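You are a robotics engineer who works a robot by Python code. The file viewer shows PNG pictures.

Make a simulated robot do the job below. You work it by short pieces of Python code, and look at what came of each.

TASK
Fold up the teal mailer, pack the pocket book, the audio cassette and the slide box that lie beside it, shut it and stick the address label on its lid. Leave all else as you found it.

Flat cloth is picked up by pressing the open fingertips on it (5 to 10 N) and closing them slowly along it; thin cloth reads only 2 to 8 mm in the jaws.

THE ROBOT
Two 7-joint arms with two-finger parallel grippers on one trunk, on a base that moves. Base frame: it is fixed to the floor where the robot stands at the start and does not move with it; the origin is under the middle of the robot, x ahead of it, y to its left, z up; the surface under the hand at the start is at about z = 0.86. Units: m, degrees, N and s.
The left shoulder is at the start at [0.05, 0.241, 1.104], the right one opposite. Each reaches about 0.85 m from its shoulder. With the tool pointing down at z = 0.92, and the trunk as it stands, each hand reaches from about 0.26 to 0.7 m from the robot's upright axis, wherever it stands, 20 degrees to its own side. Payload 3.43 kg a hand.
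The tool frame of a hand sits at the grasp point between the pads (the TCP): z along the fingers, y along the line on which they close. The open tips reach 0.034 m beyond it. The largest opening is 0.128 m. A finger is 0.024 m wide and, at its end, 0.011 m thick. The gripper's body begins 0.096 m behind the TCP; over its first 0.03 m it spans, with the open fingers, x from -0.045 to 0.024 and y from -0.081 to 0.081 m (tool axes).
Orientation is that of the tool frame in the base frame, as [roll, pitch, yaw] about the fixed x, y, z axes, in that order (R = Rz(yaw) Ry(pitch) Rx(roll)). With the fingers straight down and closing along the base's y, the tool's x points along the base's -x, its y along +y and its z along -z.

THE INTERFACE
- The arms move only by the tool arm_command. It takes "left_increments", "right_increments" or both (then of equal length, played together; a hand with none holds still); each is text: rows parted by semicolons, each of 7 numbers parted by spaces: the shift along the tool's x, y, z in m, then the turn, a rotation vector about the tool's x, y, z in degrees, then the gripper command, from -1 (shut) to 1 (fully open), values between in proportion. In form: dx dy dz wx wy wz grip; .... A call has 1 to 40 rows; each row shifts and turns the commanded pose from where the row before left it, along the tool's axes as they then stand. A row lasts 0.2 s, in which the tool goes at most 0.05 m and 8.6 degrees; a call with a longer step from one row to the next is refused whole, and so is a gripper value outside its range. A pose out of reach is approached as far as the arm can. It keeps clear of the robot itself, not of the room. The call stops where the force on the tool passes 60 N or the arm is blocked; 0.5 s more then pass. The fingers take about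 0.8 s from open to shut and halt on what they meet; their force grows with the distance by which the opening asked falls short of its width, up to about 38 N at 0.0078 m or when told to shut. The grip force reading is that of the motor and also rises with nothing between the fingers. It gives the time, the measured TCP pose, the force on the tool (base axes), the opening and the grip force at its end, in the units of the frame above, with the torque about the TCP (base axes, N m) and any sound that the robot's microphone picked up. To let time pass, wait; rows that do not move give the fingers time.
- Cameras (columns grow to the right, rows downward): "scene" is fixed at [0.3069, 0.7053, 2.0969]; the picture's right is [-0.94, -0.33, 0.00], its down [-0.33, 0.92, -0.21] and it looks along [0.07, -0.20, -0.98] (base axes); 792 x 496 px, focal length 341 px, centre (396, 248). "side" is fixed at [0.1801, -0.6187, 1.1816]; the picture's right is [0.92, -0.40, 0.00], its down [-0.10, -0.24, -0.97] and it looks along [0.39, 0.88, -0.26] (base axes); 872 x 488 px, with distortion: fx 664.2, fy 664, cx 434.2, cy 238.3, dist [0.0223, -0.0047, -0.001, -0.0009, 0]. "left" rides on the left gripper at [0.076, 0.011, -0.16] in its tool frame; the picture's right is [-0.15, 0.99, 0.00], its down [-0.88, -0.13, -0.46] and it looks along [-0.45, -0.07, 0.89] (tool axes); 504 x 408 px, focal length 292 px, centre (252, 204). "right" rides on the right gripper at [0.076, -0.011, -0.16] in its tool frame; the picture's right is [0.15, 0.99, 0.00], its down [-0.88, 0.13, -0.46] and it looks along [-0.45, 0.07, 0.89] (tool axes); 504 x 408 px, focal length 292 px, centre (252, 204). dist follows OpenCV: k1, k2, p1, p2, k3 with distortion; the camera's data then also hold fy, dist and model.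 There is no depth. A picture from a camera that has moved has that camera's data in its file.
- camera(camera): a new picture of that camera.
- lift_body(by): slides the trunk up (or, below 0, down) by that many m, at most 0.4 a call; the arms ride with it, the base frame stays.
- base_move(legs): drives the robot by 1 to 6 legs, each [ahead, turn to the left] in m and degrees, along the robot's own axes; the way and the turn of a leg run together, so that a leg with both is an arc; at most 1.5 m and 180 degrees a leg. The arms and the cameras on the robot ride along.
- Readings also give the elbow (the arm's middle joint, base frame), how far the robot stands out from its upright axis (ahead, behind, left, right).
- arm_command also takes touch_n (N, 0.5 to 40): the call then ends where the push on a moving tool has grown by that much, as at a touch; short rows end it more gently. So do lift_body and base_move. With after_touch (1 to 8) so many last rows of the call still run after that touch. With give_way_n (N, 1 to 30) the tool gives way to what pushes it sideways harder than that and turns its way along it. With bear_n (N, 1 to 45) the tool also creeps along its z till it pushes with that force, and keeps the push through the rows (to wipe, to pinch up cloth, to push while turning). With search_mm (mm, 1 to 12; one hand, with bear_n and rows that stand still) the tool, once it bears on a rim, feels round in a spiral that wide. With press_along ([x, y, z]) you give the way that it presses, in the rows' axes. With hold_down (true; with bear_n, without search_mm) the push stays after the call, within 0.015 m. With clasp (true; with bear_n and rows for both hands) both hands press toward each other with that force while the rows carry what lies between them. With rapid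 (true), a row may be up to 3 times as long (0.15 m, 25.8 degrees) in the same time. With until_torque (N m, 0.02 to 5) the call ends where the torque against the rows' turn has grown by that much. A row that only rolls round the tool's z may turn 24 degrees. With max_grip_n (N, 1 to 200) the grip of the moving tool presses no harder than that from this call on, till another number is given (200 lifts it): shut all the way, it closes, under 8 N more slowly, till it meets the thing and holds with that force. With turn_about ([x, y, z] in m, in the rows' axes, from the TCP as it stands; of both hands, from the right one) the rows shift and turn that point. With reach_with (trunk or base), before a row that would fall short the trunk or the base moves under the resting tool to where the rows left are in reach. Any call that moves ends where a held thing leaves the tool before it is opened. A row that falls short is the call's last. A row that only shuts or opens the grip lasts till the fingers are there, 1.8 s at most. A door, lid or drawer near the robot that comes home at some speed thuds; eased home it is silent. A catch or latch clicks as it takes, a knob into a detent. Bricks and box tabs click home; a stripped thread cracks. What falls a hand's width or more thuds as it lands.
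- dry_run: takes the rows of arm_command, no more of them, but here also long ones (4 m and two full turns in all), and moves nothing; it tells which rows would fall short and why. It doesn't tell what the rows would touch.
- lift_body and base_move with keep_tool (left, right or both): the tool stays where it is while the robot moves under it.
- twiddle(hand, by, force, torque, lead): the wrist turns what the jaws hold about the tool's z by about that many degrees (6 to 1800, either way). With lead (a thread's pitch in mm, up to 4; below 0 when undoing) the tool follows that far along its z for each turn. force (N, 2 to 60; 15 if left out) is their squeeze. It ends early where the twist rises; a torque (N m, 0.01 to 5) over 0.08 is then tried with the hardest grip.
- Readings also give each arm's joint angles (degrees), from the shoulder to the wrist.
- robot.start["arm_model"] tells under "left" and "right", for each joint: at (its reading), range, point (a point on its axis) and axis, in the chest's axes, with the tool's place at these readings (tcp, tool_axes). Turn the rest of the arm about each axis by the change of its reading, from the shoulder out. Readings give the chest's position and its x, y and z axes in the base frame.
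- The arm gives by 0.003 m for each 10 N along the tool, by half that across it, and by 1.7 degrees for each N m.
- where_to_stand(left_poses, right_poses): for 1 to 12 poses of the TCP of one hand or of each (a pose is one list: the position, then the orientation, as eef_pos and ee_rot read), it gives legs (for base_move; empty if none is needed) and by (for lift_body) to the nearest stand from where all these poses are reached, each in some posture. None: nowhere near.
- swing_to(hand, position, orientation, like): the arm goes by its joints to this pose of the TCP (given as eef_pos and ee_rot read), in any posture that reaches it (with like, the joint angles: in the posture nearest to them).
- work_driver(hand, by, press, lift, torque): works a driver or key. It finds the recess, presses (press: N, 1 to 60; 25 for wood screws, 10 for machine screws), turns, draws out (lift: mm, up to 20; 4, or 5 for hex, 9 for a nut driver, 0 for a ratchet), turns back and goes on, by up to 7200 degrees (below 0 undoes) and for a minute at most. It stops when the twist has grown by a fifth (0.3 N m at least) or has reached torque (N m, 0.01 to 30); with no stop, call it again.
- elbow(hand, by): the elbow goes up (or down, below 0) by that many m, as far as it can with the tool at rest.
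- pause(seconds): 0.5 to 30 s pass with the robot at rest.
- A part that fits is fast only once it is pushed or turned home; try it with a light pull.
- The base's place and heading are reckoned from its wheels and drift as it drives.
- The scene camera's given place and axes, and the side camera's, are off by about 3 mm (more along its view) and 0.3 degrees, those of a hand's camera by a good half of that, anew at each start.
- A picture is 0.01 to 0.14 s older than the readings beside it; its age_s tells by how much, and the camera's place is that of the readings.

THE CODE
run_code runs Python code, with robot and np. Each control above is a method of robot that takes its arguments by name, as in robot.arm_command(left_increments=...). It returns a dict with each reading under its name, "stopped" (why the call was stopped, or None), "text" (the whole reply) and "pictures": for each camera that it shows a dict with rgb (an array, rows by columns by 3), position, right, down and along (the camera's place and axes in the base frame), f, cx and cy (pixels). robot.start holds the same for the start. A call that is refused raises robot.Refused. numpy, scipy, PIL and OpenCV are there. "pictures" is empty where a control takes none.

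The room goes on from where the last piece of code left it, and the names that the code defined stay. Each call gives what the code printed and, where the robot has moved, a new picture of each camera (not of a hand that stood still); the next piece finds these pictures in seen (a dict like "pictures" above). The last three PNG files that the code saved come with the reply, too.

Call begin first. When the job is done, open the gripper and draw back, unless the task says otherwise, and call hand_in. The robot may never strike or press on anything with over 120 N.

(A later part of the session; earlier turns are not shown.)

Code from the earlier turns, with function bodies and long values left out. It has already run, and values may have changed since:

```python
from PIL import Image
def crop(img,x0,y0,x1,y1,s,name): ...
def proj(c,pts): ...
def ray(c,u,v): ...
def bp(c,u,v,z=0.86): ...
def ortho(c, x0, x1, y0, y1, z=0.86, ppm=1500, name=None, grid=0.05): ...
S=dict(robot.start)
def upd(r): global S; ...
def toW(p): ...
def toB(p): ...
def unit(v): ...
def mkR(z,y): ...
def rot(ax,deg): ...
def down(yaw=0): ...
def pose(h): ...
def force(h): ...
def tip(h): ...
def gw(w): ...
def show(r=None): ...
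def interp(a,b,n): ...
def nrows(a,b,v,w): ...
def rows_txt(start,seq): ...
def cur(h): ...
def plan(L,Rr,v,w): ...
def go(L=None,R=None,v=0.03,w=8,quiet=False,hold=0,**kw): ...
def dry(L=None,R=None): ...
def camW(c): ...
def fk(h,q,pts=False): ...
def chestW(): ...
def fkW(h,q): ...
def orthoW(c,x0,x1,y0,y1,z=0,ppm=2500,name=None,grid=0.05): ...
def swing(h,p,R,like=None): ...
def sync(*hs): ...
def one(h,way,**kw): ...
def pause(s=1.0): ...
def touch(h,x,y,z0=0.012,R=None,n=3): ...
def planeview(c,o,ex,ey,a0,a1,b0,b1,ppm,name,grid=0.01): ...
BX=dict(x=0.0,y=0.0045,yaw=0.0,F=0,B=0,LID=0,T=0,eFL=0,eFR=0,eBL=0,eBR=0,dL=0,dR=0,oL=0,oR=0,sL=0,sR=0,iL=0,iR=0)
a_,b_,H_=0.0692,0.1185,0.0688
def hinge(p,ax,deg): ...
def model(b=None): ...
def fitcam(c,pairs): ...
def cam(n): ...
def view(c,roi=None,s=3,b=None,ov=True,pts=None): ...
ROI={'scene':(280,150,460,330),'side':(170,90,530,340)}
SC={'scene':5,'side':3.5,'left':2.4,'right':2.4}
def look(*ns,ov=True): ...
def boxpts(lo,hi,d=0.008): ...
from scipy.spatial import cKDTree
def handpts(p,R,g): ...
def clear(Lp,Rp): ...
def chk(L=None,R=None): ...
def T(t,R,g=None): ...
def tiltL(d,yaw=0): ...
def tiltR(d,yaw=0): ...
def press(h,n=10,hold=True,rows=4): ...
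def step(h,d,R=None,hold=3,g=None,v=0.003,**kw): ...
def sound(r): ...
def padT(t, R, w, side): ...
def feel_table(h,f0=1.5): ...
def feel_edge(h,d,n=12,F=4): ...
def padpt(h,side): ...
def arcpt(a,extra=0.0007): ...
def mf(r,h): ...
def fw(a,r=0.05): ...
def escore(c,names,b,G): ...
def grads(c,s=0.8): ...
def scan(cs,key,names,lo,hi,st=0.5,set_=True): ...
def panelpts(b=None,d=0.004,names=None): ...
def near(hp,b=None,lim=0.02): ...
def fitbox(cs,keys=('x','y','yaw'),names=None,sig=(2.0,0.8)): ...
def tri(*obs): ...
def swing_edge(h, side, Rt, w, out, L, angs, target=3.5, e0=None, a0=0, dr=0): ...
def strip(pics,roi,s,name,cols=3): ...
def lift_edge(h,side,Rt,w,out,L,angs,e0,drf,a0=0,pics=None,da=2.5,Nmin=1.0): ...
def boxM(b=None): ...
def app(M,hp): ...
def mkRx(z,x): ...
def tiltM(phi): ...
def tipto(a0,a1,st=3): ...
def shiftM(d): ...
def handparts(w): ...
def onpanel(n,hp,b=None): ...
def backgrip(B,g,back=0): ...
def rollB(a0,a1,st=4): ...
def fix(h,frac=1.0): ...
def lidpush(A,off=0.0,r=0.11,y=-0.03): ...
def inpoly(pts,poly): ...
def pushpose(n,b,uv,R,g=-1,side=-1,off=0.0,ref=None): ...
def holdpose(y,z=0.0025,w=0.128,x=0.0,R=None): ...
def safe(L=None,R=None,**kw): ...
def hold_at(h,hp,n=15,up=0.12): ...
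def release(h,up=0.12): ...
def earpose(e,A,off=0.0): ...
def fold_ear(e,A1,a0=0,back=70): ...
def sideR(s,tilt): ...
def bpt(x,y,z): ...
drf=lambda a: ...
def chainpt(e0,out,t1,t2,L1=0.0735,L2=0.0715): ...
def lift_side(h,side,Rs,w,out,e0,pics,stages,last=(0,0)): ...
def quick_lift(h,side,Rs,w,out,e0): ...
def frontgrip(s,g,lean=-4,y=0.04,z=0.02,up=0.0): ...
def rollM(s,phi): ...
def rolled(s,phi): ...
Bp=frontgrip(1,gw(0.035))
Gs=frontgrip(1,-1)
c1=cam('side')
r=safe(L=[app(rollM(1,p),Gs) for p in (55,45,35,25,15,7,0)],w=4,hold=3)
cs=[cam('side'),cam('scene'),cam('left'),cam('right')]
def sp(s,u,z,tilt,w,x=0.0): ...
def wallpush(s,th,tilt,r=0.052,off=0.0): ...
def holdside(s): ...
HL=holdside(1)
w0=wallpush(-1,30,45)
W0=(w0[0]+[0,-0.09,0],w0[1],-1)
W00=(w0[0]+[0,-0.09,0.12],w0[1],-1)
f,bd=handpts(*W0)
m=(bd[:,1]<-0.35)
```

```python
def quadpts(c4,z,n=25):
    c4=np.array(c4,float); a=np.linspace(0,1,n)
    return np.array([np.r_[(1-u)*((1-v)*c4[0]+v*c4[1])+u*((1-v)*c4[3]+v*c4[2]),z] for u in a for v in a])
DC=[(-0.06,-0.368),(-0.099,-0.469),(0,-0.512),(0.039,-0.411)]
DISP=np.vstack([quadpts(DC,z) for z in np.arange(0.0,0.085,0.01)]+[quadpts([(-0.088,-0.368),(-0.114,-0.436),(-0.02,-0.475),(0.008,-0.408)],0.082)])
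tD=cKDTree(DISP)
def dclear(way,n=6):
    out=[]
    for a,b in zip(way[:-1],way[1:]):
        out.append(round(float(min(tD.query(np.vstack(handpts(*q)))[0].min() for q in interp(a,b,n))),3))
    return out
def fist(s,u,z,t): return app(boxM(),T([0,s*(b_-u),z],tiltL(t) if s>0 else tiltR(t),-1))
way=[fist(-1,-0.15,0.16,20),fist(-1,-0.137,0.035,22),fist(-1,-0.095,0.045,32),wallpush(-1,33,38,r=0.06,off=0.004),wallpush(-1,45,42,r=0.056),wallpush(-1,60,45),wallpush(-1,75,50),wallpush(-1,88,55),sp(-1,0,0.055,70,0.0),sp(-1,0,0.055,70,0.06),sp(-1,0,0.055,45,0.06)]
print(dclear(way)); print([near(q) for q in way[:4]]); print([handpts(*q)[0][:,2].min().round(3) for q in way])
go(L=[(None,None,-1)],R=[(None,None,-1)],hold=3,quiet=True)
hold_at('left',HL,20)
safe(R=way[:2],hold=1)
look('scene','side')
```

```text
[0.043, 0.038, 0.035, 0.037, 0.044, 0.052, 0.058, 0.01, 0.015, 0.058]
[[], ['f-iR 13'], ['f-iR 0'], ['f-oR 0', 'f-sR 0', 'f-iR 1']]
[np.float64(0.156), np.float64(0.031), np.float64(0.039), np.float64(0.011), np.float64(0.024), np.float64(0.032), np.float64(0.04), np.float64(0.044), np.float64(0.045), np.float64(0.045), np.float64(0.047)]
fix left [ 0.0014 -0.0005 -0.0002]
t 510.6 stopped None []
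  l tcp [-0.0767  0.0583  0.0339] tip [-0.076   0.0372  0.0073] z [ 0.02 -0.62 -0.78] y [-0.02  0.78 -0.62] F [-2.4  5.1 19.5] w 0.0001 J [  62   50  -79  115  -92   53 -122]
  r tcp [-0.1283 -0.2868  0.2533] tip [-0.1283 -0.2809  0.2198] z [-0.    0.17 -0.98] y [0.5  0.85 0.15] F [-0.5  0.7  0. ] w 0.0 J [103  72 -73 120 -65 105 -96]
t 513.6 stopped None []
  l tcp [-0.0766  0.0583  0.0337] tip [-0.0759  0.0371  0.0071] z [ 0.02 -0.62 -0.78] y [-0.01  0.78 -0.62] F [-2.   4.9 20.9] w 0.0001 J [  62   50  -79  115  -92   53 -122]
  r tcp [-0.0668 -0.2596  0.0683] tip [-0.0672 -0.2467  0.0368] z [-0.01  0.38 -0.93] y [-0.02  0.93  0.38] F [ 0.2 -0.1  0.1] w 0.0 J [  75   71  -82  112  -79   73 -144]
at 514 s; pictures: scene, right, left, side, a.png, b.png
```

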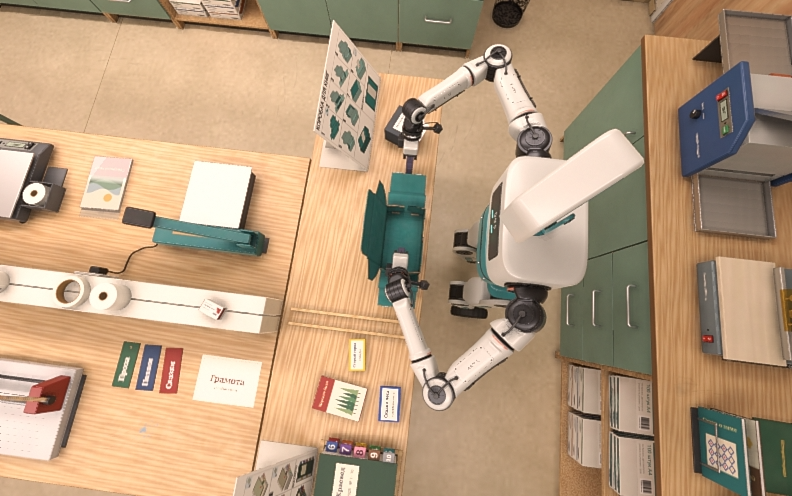

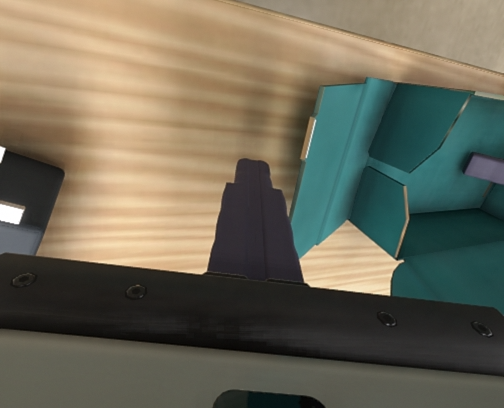

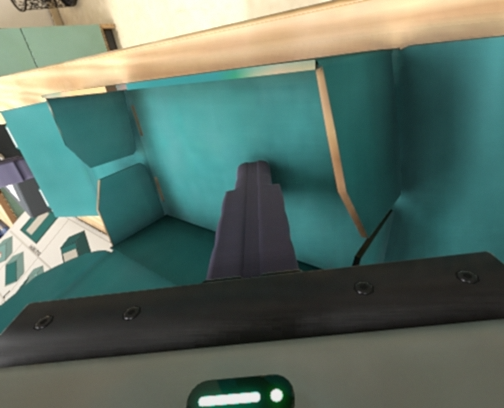

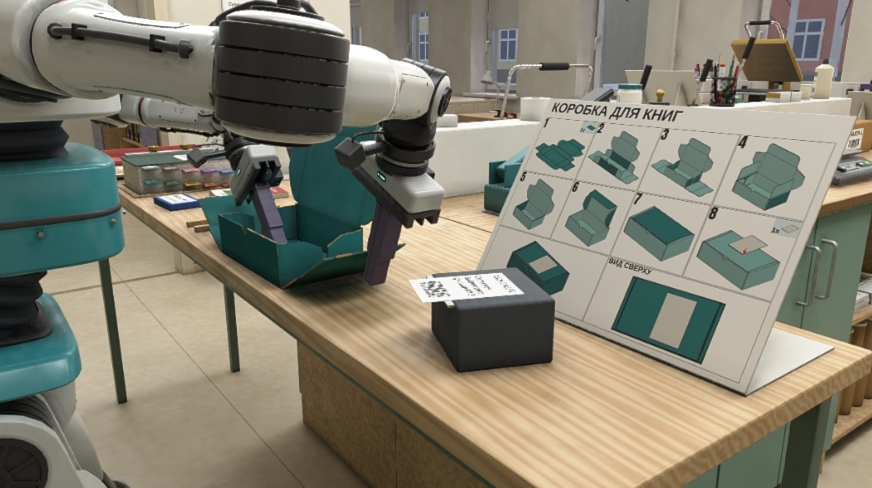

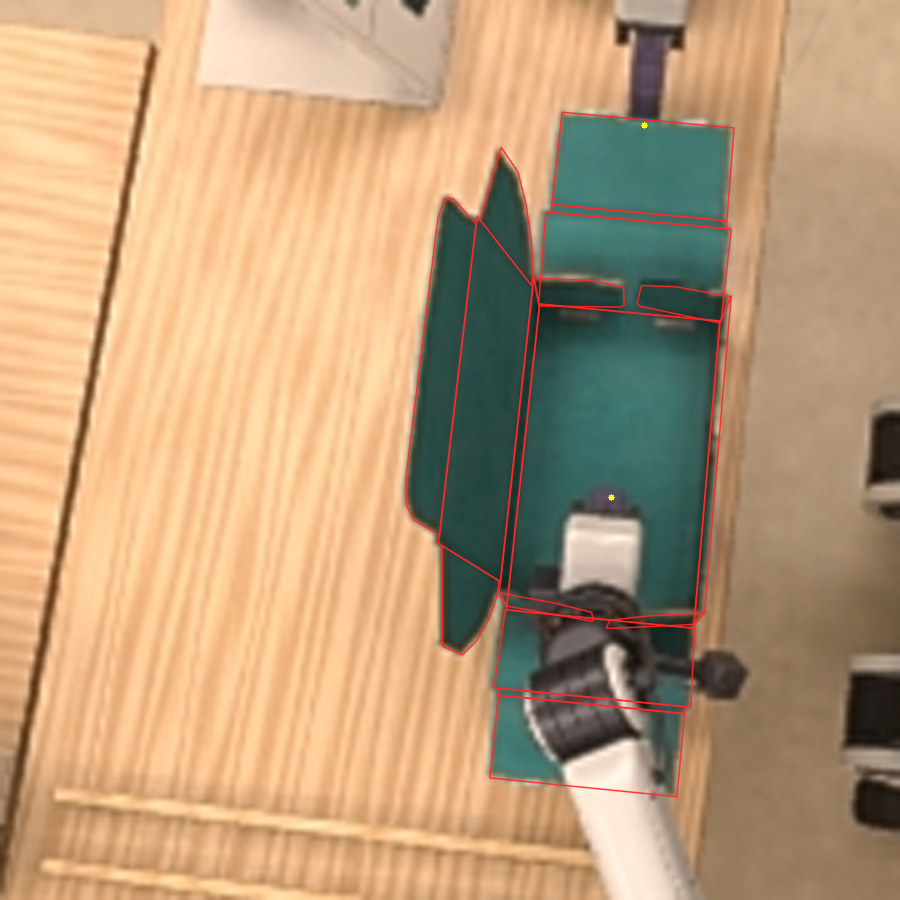

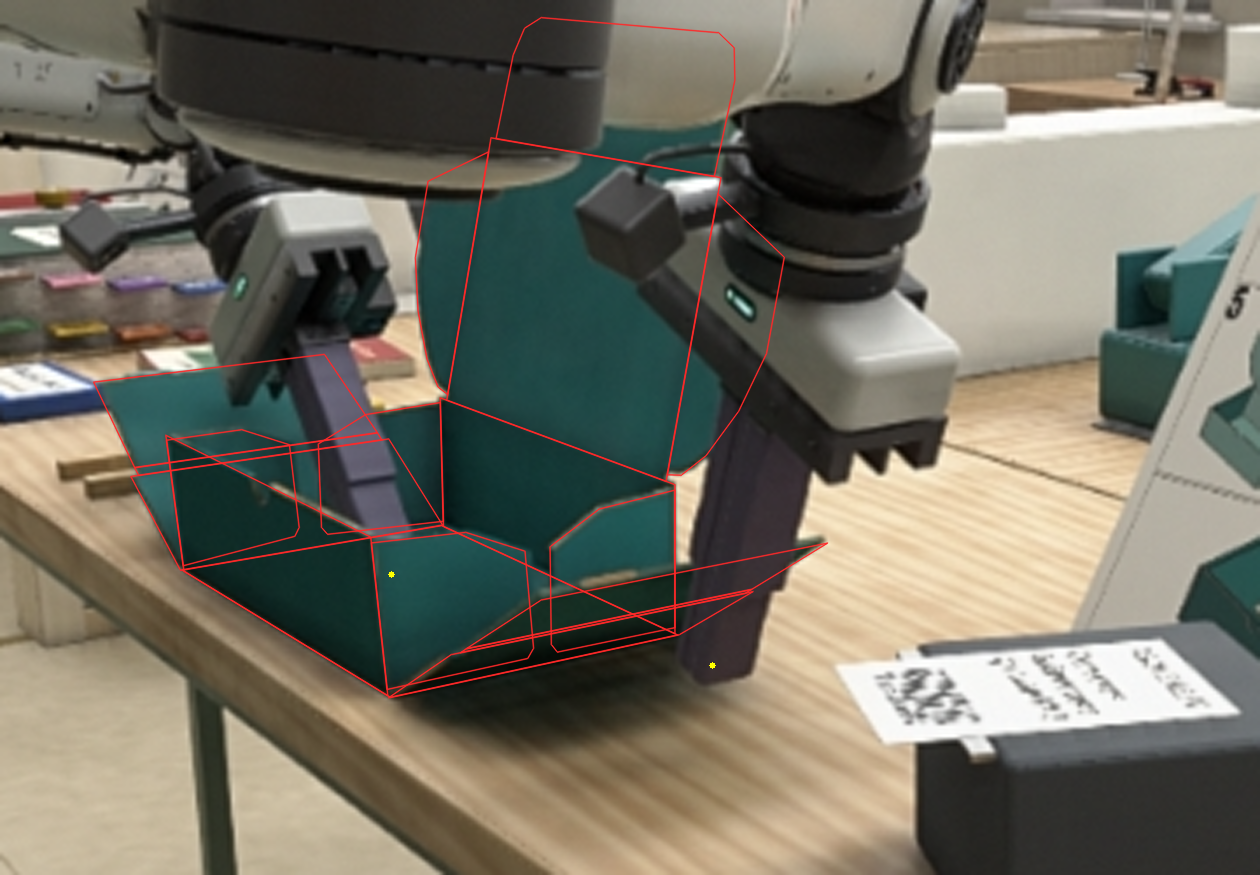

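```python
way=[fist(-1,-0.135,0.018,24),fist(-1,-0.095,0.026,33),wallpush(-1,35,38,r=0.06,off=0.002),wallpush(-1,45,42,r=0.056),wallpush(-1,60,45)]
print(dclear(way))
fix('right',0.7)
r=safe(R=way,v=0.012,w=4,hold=2); print(mf(r,'right'))
c1=cam('side'); Image.fromarray(view(c1,ROI['side'],SC['side'],ov=False)).save('c.png')
r=safe(R=[wallpush(-1,75,48),wallpush(-1,86,50)],v=0.006,w=4,hold=3); print(mf(r,'right'),mf(r,'left'))
BX['oR']=86
look('side','right')
```

```text
[0.018, 0.028, 0.04, 0.044]
fix right [ 0.0016 -0.      0.0012]
t 516.5 stopped None []
  l tcp [-0.0766  0.0582  0.0337] tip [-0.0759  0.037   0.0071] z [ 0.02 -0.62 -0.78] y [-0.02  0.78 -0.62] F [-1.4  3.9 20.8] w 0.0001 J [  62   51  -79  116  -91   54 -122]
  r tcp [-0.0704 -0.1736  0.0638] tip [-0.0711 -0.1496  0.0397] z [-0.02  0.71 -0.71] y [-0.02  0.71  0.71] F [ 0.1 -0.6  0.4] w 0.0 J [  68   68  -83  110  -61   55 -155]
[-1.  -1.7 -0.6]
t 518.2 stopped None []
  l tcp [-0.0765  0.0582  0.0337] tip [-0.0758  0.0369  0.0072] z [ 0.02 -0.62 -0.78] y [-0.02  0.78 -0.63] F [-1.6  4.5 20.7] w 0.0001 J [  62   51  -79  116  -91   54 -122]
  r tcp [-0.0729 -0.1491  0.0737] tip [-0.0734 -0.1231  0.0518] z [-0.02  0.77 -0.64] y [-0.02  0.64  0.77] F [ 0.7 -0.1 -0.8] w 0.0 J [  66   68  -81  111  -58   52 -157]
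[ 0.  -1.6 -1.1] [-2.   4.  20.2]
at 518 s; pictures: scene, right, side, c.png, a.png, b.png
```

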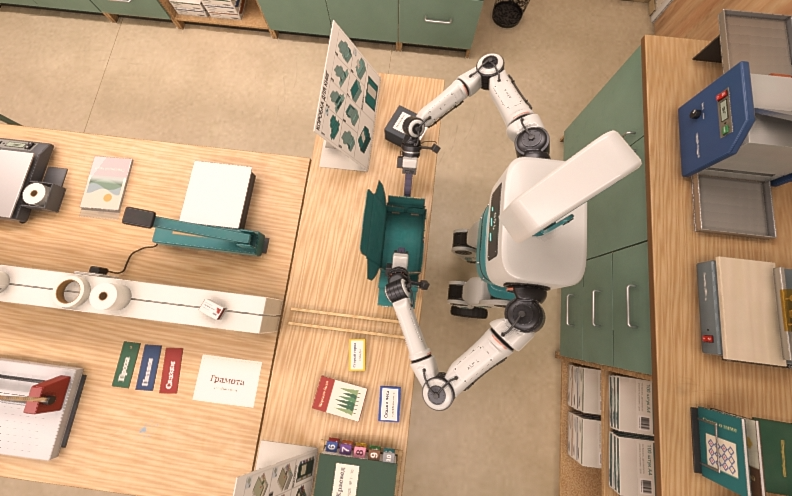

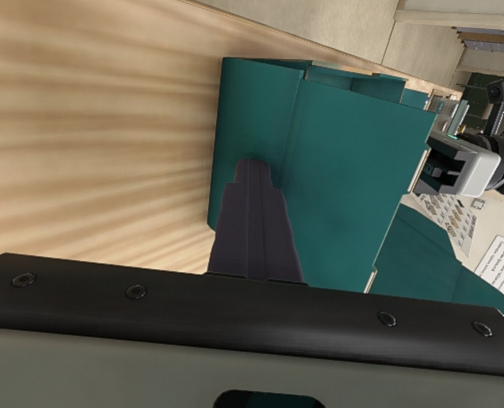

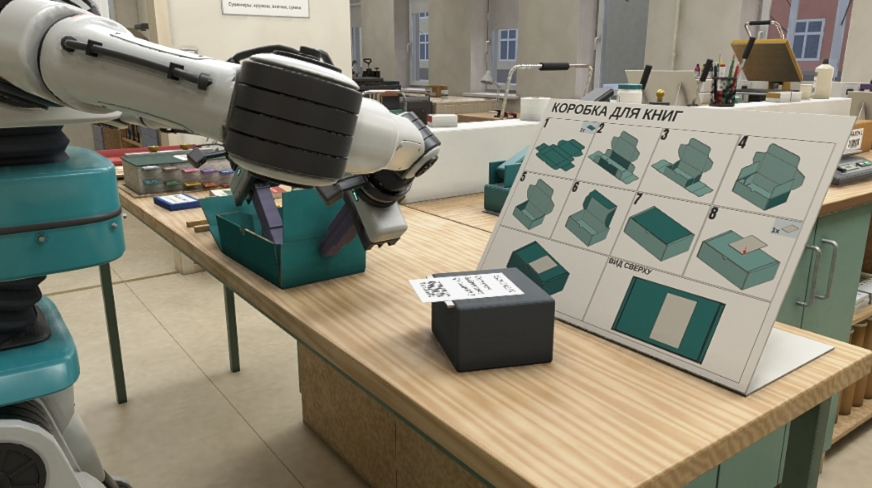

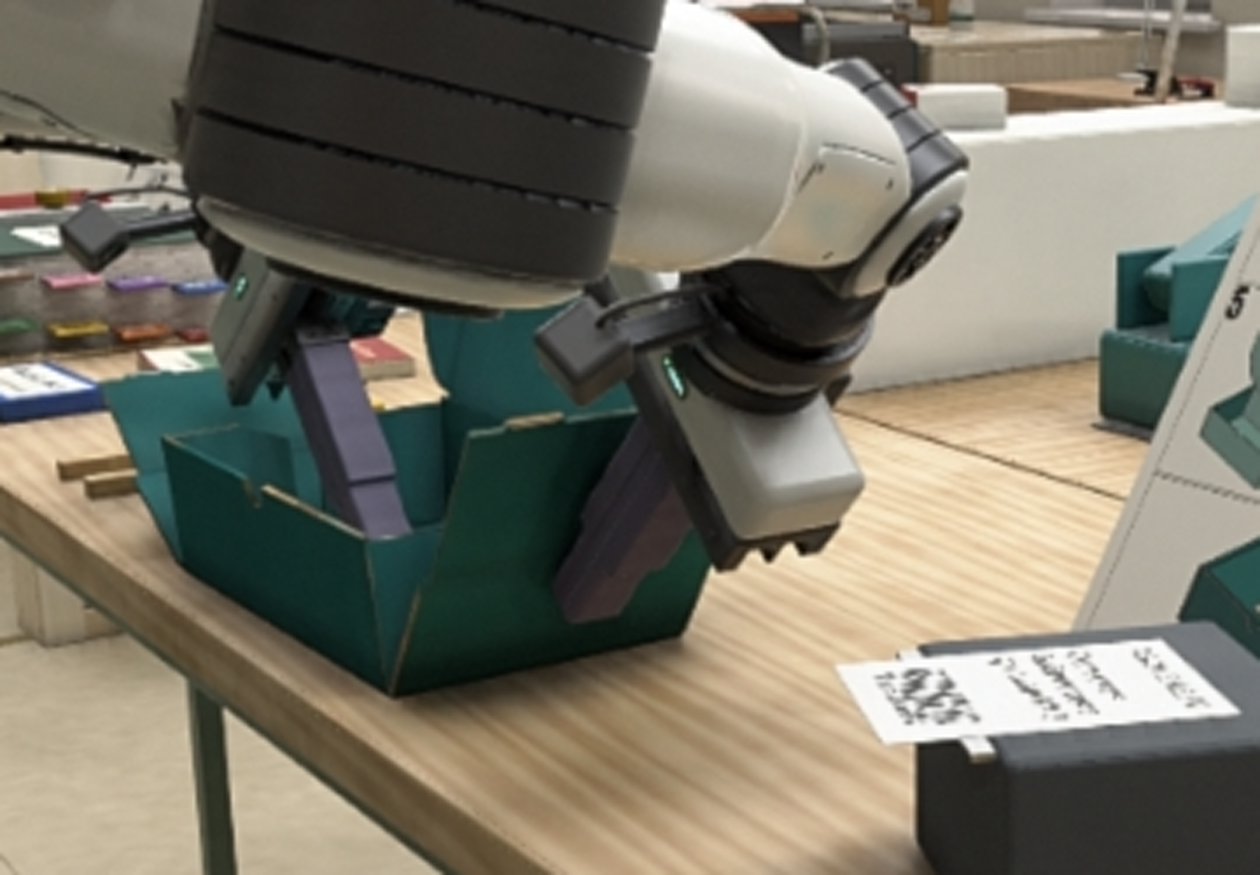

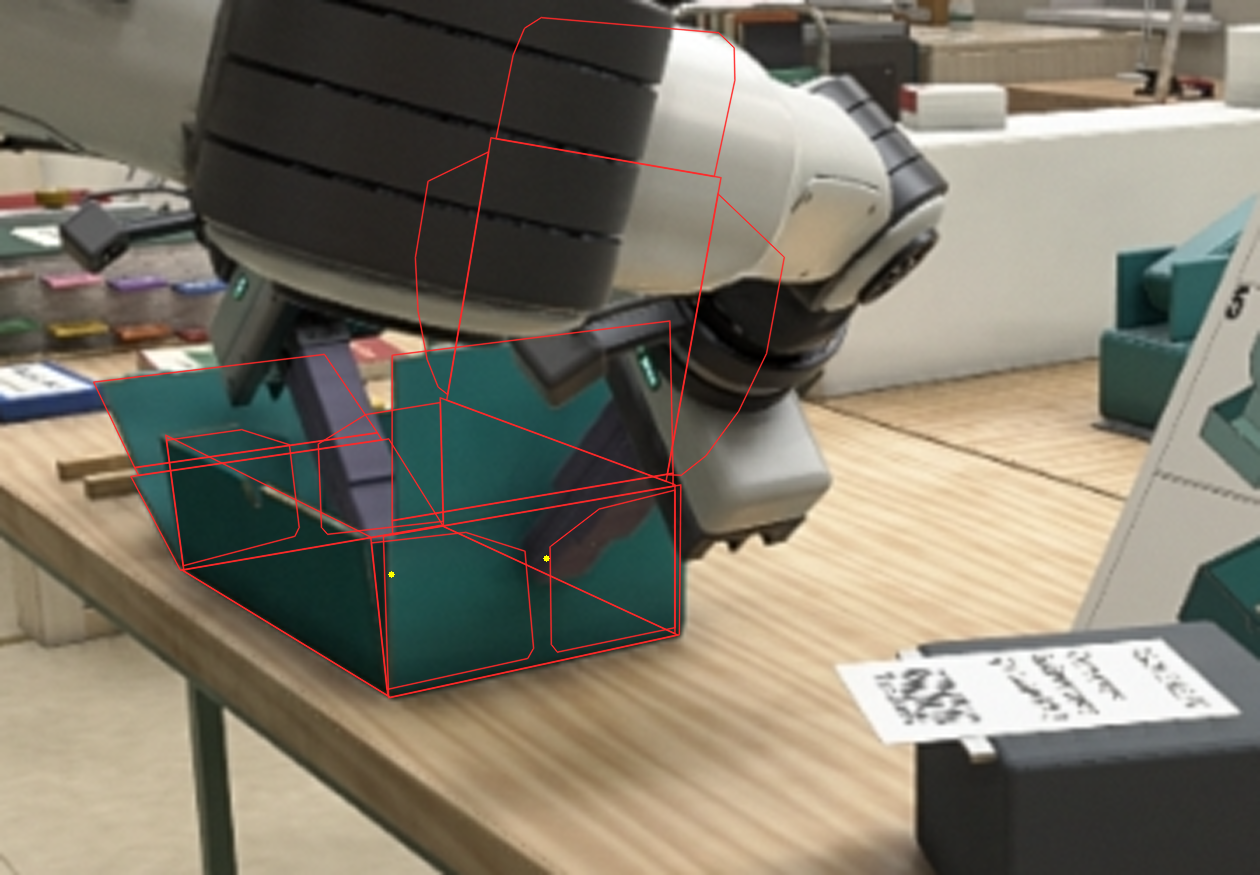

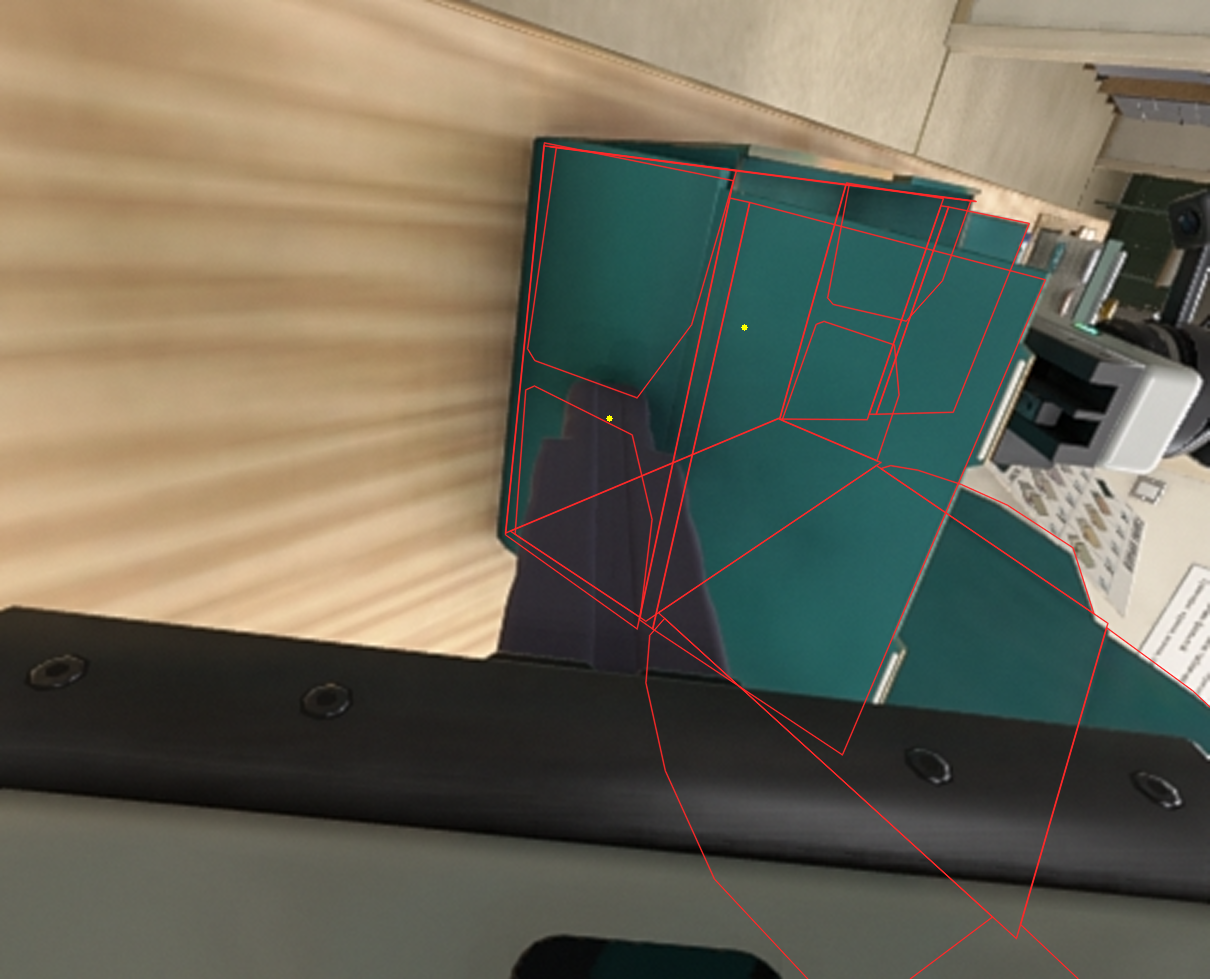

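```python
for th in (89,91,93):
    r=go(R=[wallpush(-1,th,50)],v=0.003,hold=3,quiet=True); f=mf(r,'right'); print(th,f,tip('right').round(4))
    if f[1]<-5: break
cs=[cam('side'),cam('right'),cam('left'),cam('scene')]
print(scan(cs[:2],'oR',['oR','iR'],80,100), scan(cs,'F',['F'],75,95))
Image.fromarray(view(cs[2],None,2.4)).save('c.png')
r=safe(R=[wallpush(-1,75,48),wallpush(-1,60,45),wallpush(-1,48,45,r=0.056)],v=0.01,w=4,hold=2)
cs=[cam('side'),cam('right'),cam('scene')]
print(scan(cs[:2],'oR',['oR'],40,80),scan(cs[:2],'iR',['iR'],-20,40),scan(cs,'F',['F'],75,95))
look('side','right')
```

```text
89 [-1.  -1.4 -0.5] [-0.0734 -0.1209  0.0524]
91 [-0.3 -1.4 -1.4] [-0.0729 -0.1187  0.0528]
93 [-0.1 -1.8 -2.2] [-0.0728 -0.1176  0.0534]
95.5 84.5
t 523.2 stopped None []
  l tcp [-0.0765  0.0581  0.0337] tip [-0.0758  0.0368  0.0072] z [ 0.02 -0.62 -0.78] y [-0.02  0.78 -0.63] F [-1.3  3.8 20.2] w 0.0001 J [  62   51  -79  116  -91   53 -122]
  r tcp [-0.0713 -0.1822  0.058 ] tip [-0.0718 -0.1581  0.034 ] z [-0.01  0.71 -0.71] y [-0.02  0.71  0.71] F [1.  0.4 0.4] w 0.0 J [  66   70  -82  110  -61   55 -158]
40.0 -0.5 83.5
at 523 s; pictures: scene, right, side, c.png, a.png, b.png
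```

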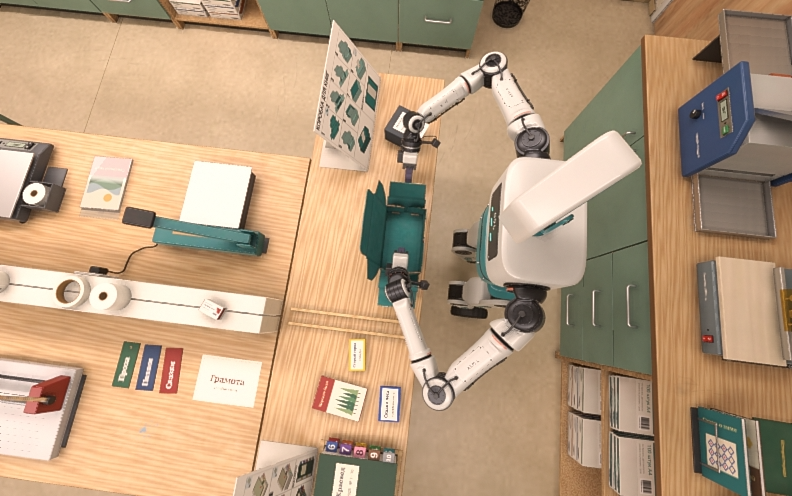

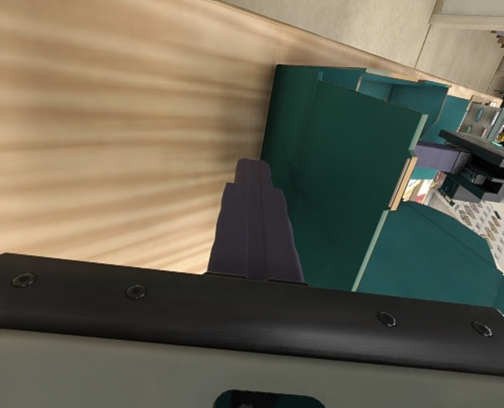

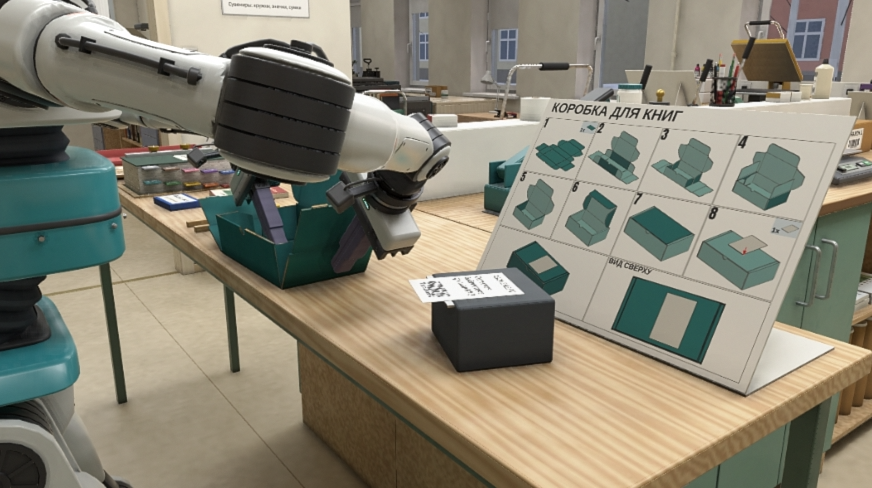

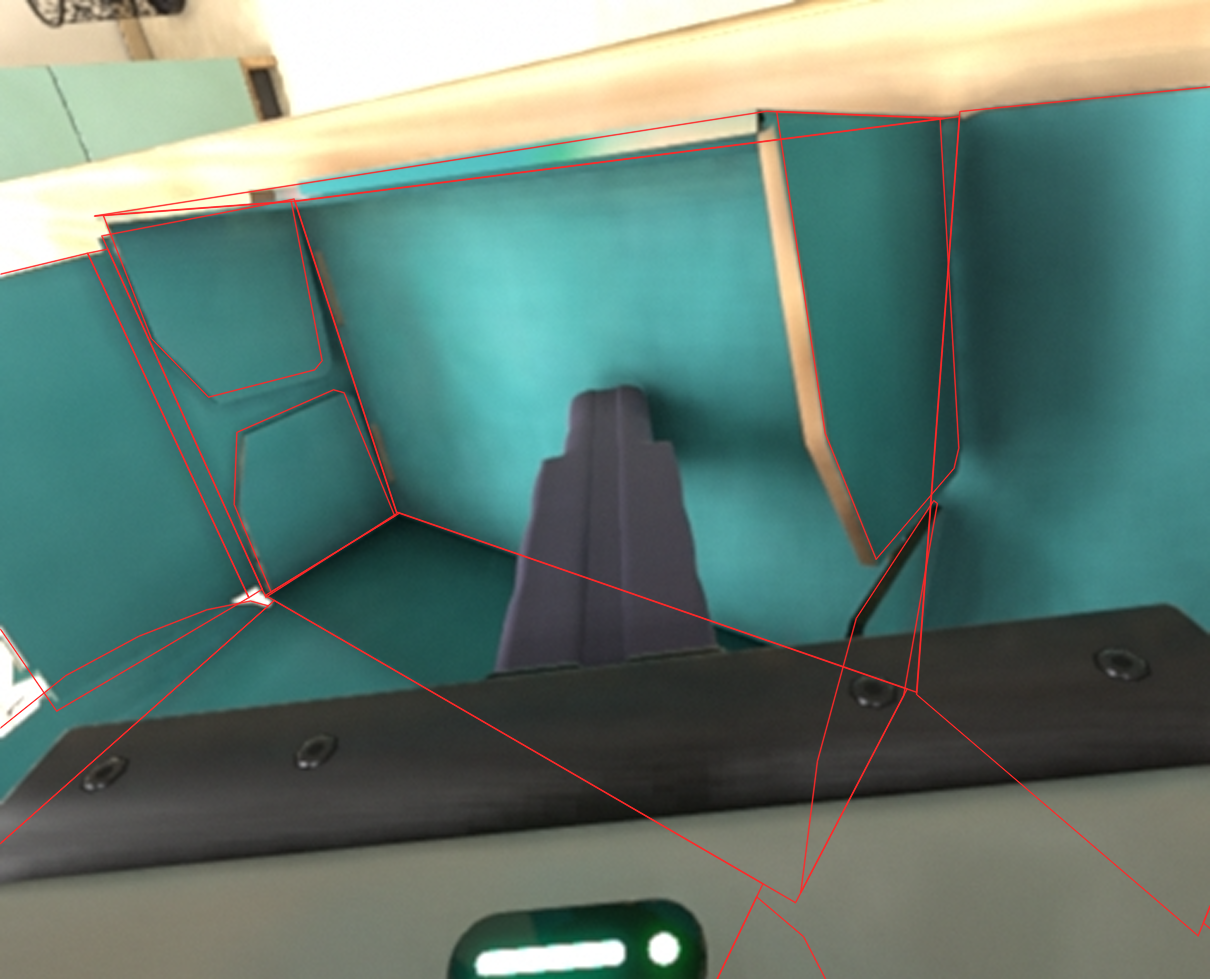

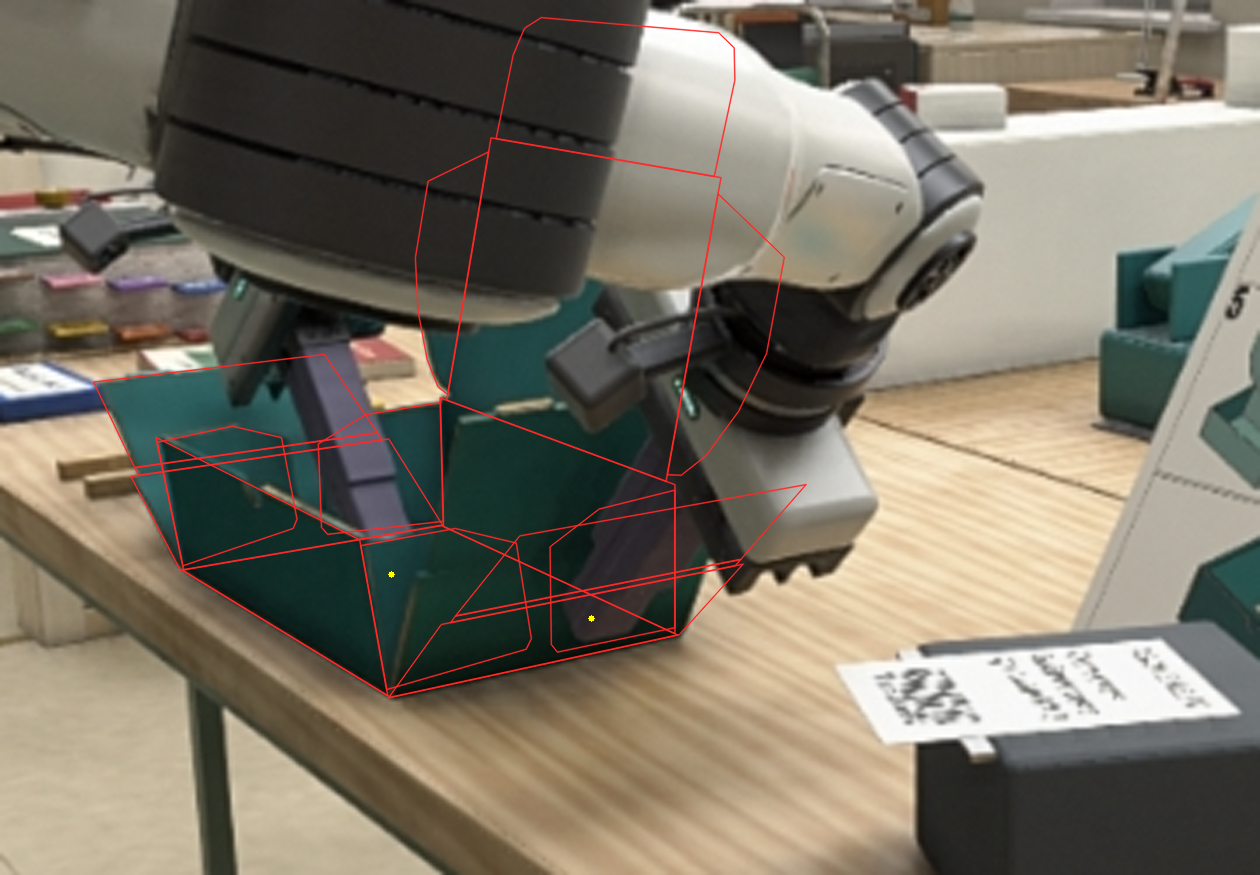

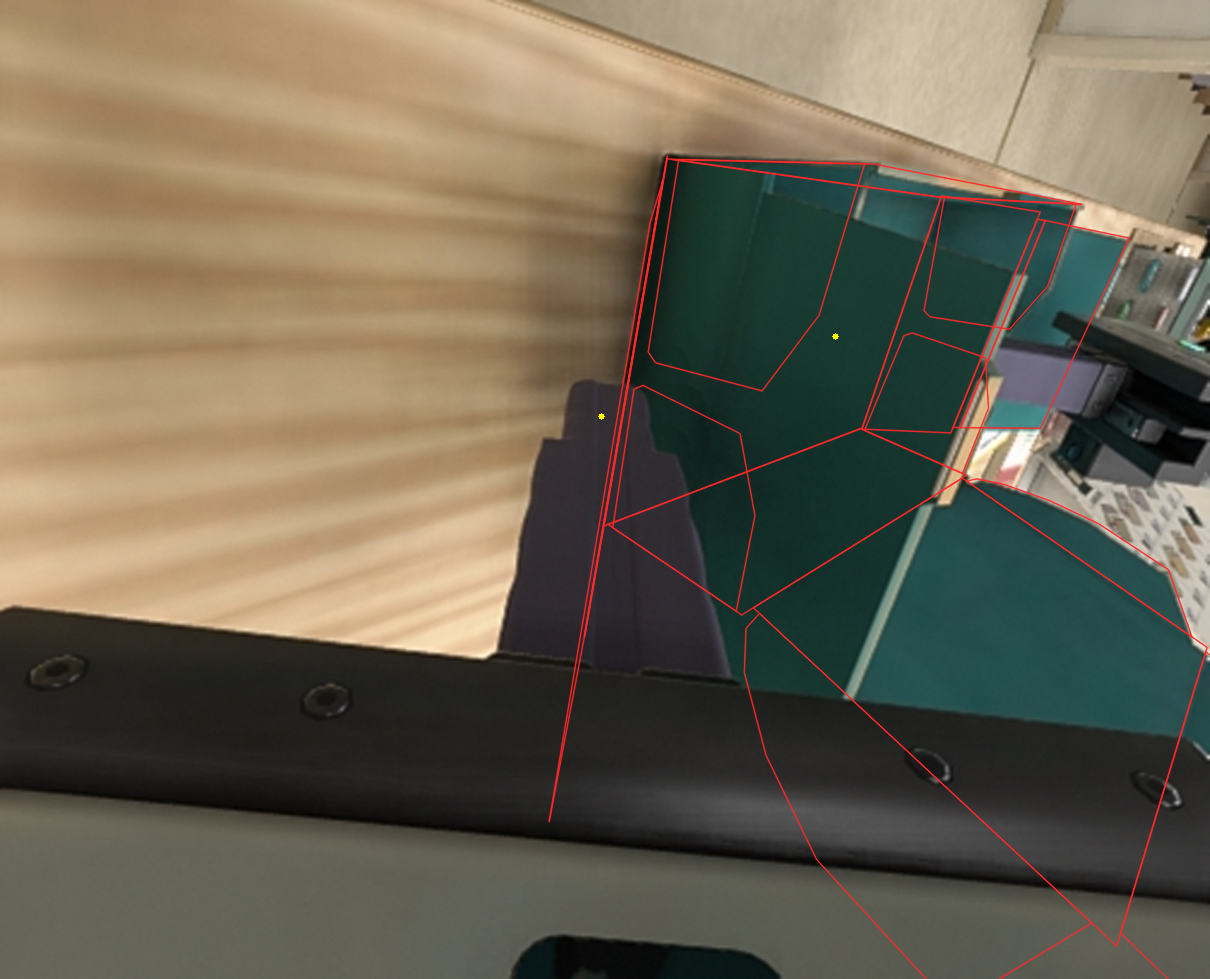

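```python
BX['iR']=0; BX['F']=86
print(scan(cs[:2],'oR',['oR','iR'],55,80))
way=[cur('right'),sp(-1,-0.075,0.05,48,0.0),sp(-1,-0.088,0.055,52,0.058),sp(-1,-0.088,0.055,52,0.058)]
print(dclear(way),[near(q) for q in way])
safe(R=way[1:],v=0.015,w=4,hold=3); fix('right',0.7)
way=[sp(-1,-0.03,0.05,55,0.058),sp(-1,0.0,0.053,55,0.058)]
print(dclear([cur('right')]+way))
r=safe(R=way,v=0.008,w=4,hold=3); print(mf(r,'right'))
BX['oR']=90;BX['sR']=22;BX['iR']=22
look('side','right','left',ov=False)
```

```text
63.0
[0.017, 0.019, 0.031] [['f-oR 16'], [], ['f-iR 0'], ['f-iR 0']]
t 525.1 stopped None []
  l tcp [-0.0764  0.0581  0.0337] tip [-0.0757  0.0368  0.0072] z [ 0.02 -0.62 -0.78] y [-0.02  0.78 -0.63] F [-0.8  3.6 20.1] w 0.0001 J [  62   51  -79  116  -91   53 -122]
  r tcp [-0.0697 -0.2102  0.0988] tip [-0.0704 -0.1834  0.0779] z [-0.02  0.79 -0.62] y [-0.01  0.62  0.79] F [-0.5 -0.7  0.7] w 0.0581 J [  65   74  -77  107  -48   61 -167]
fix right [ 0.0004 -0.0016  0.    ]
[0.034, 0.07]
t 528.2 stopped None []
  l tcp [-0.0764  0.058   0.0337] tip [-0.0758  0.0367  0.0072] z [ 0.02 -0.62 -0.78] y [-0.02  0.78 -0.63] F [-1.6  4.  20.7] w 0.0001 J [  62   51  -79  116  -91   53 -122]
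  r tcp [-0.0732 -0.1229  0.0977] tip [-0.074  -0.095   0.0782] z [-0.02  0.82 -0.57] y [-0.02  0.57  0.82] F [ 1.  -2.4  0.5] w 0.0579 J [  66   66  -80  112  -54   50 -158]
[ 0.8 -2.6  1.4]
at 528 s; pictures: scene, right, side, a.png, b.png, c.png
```

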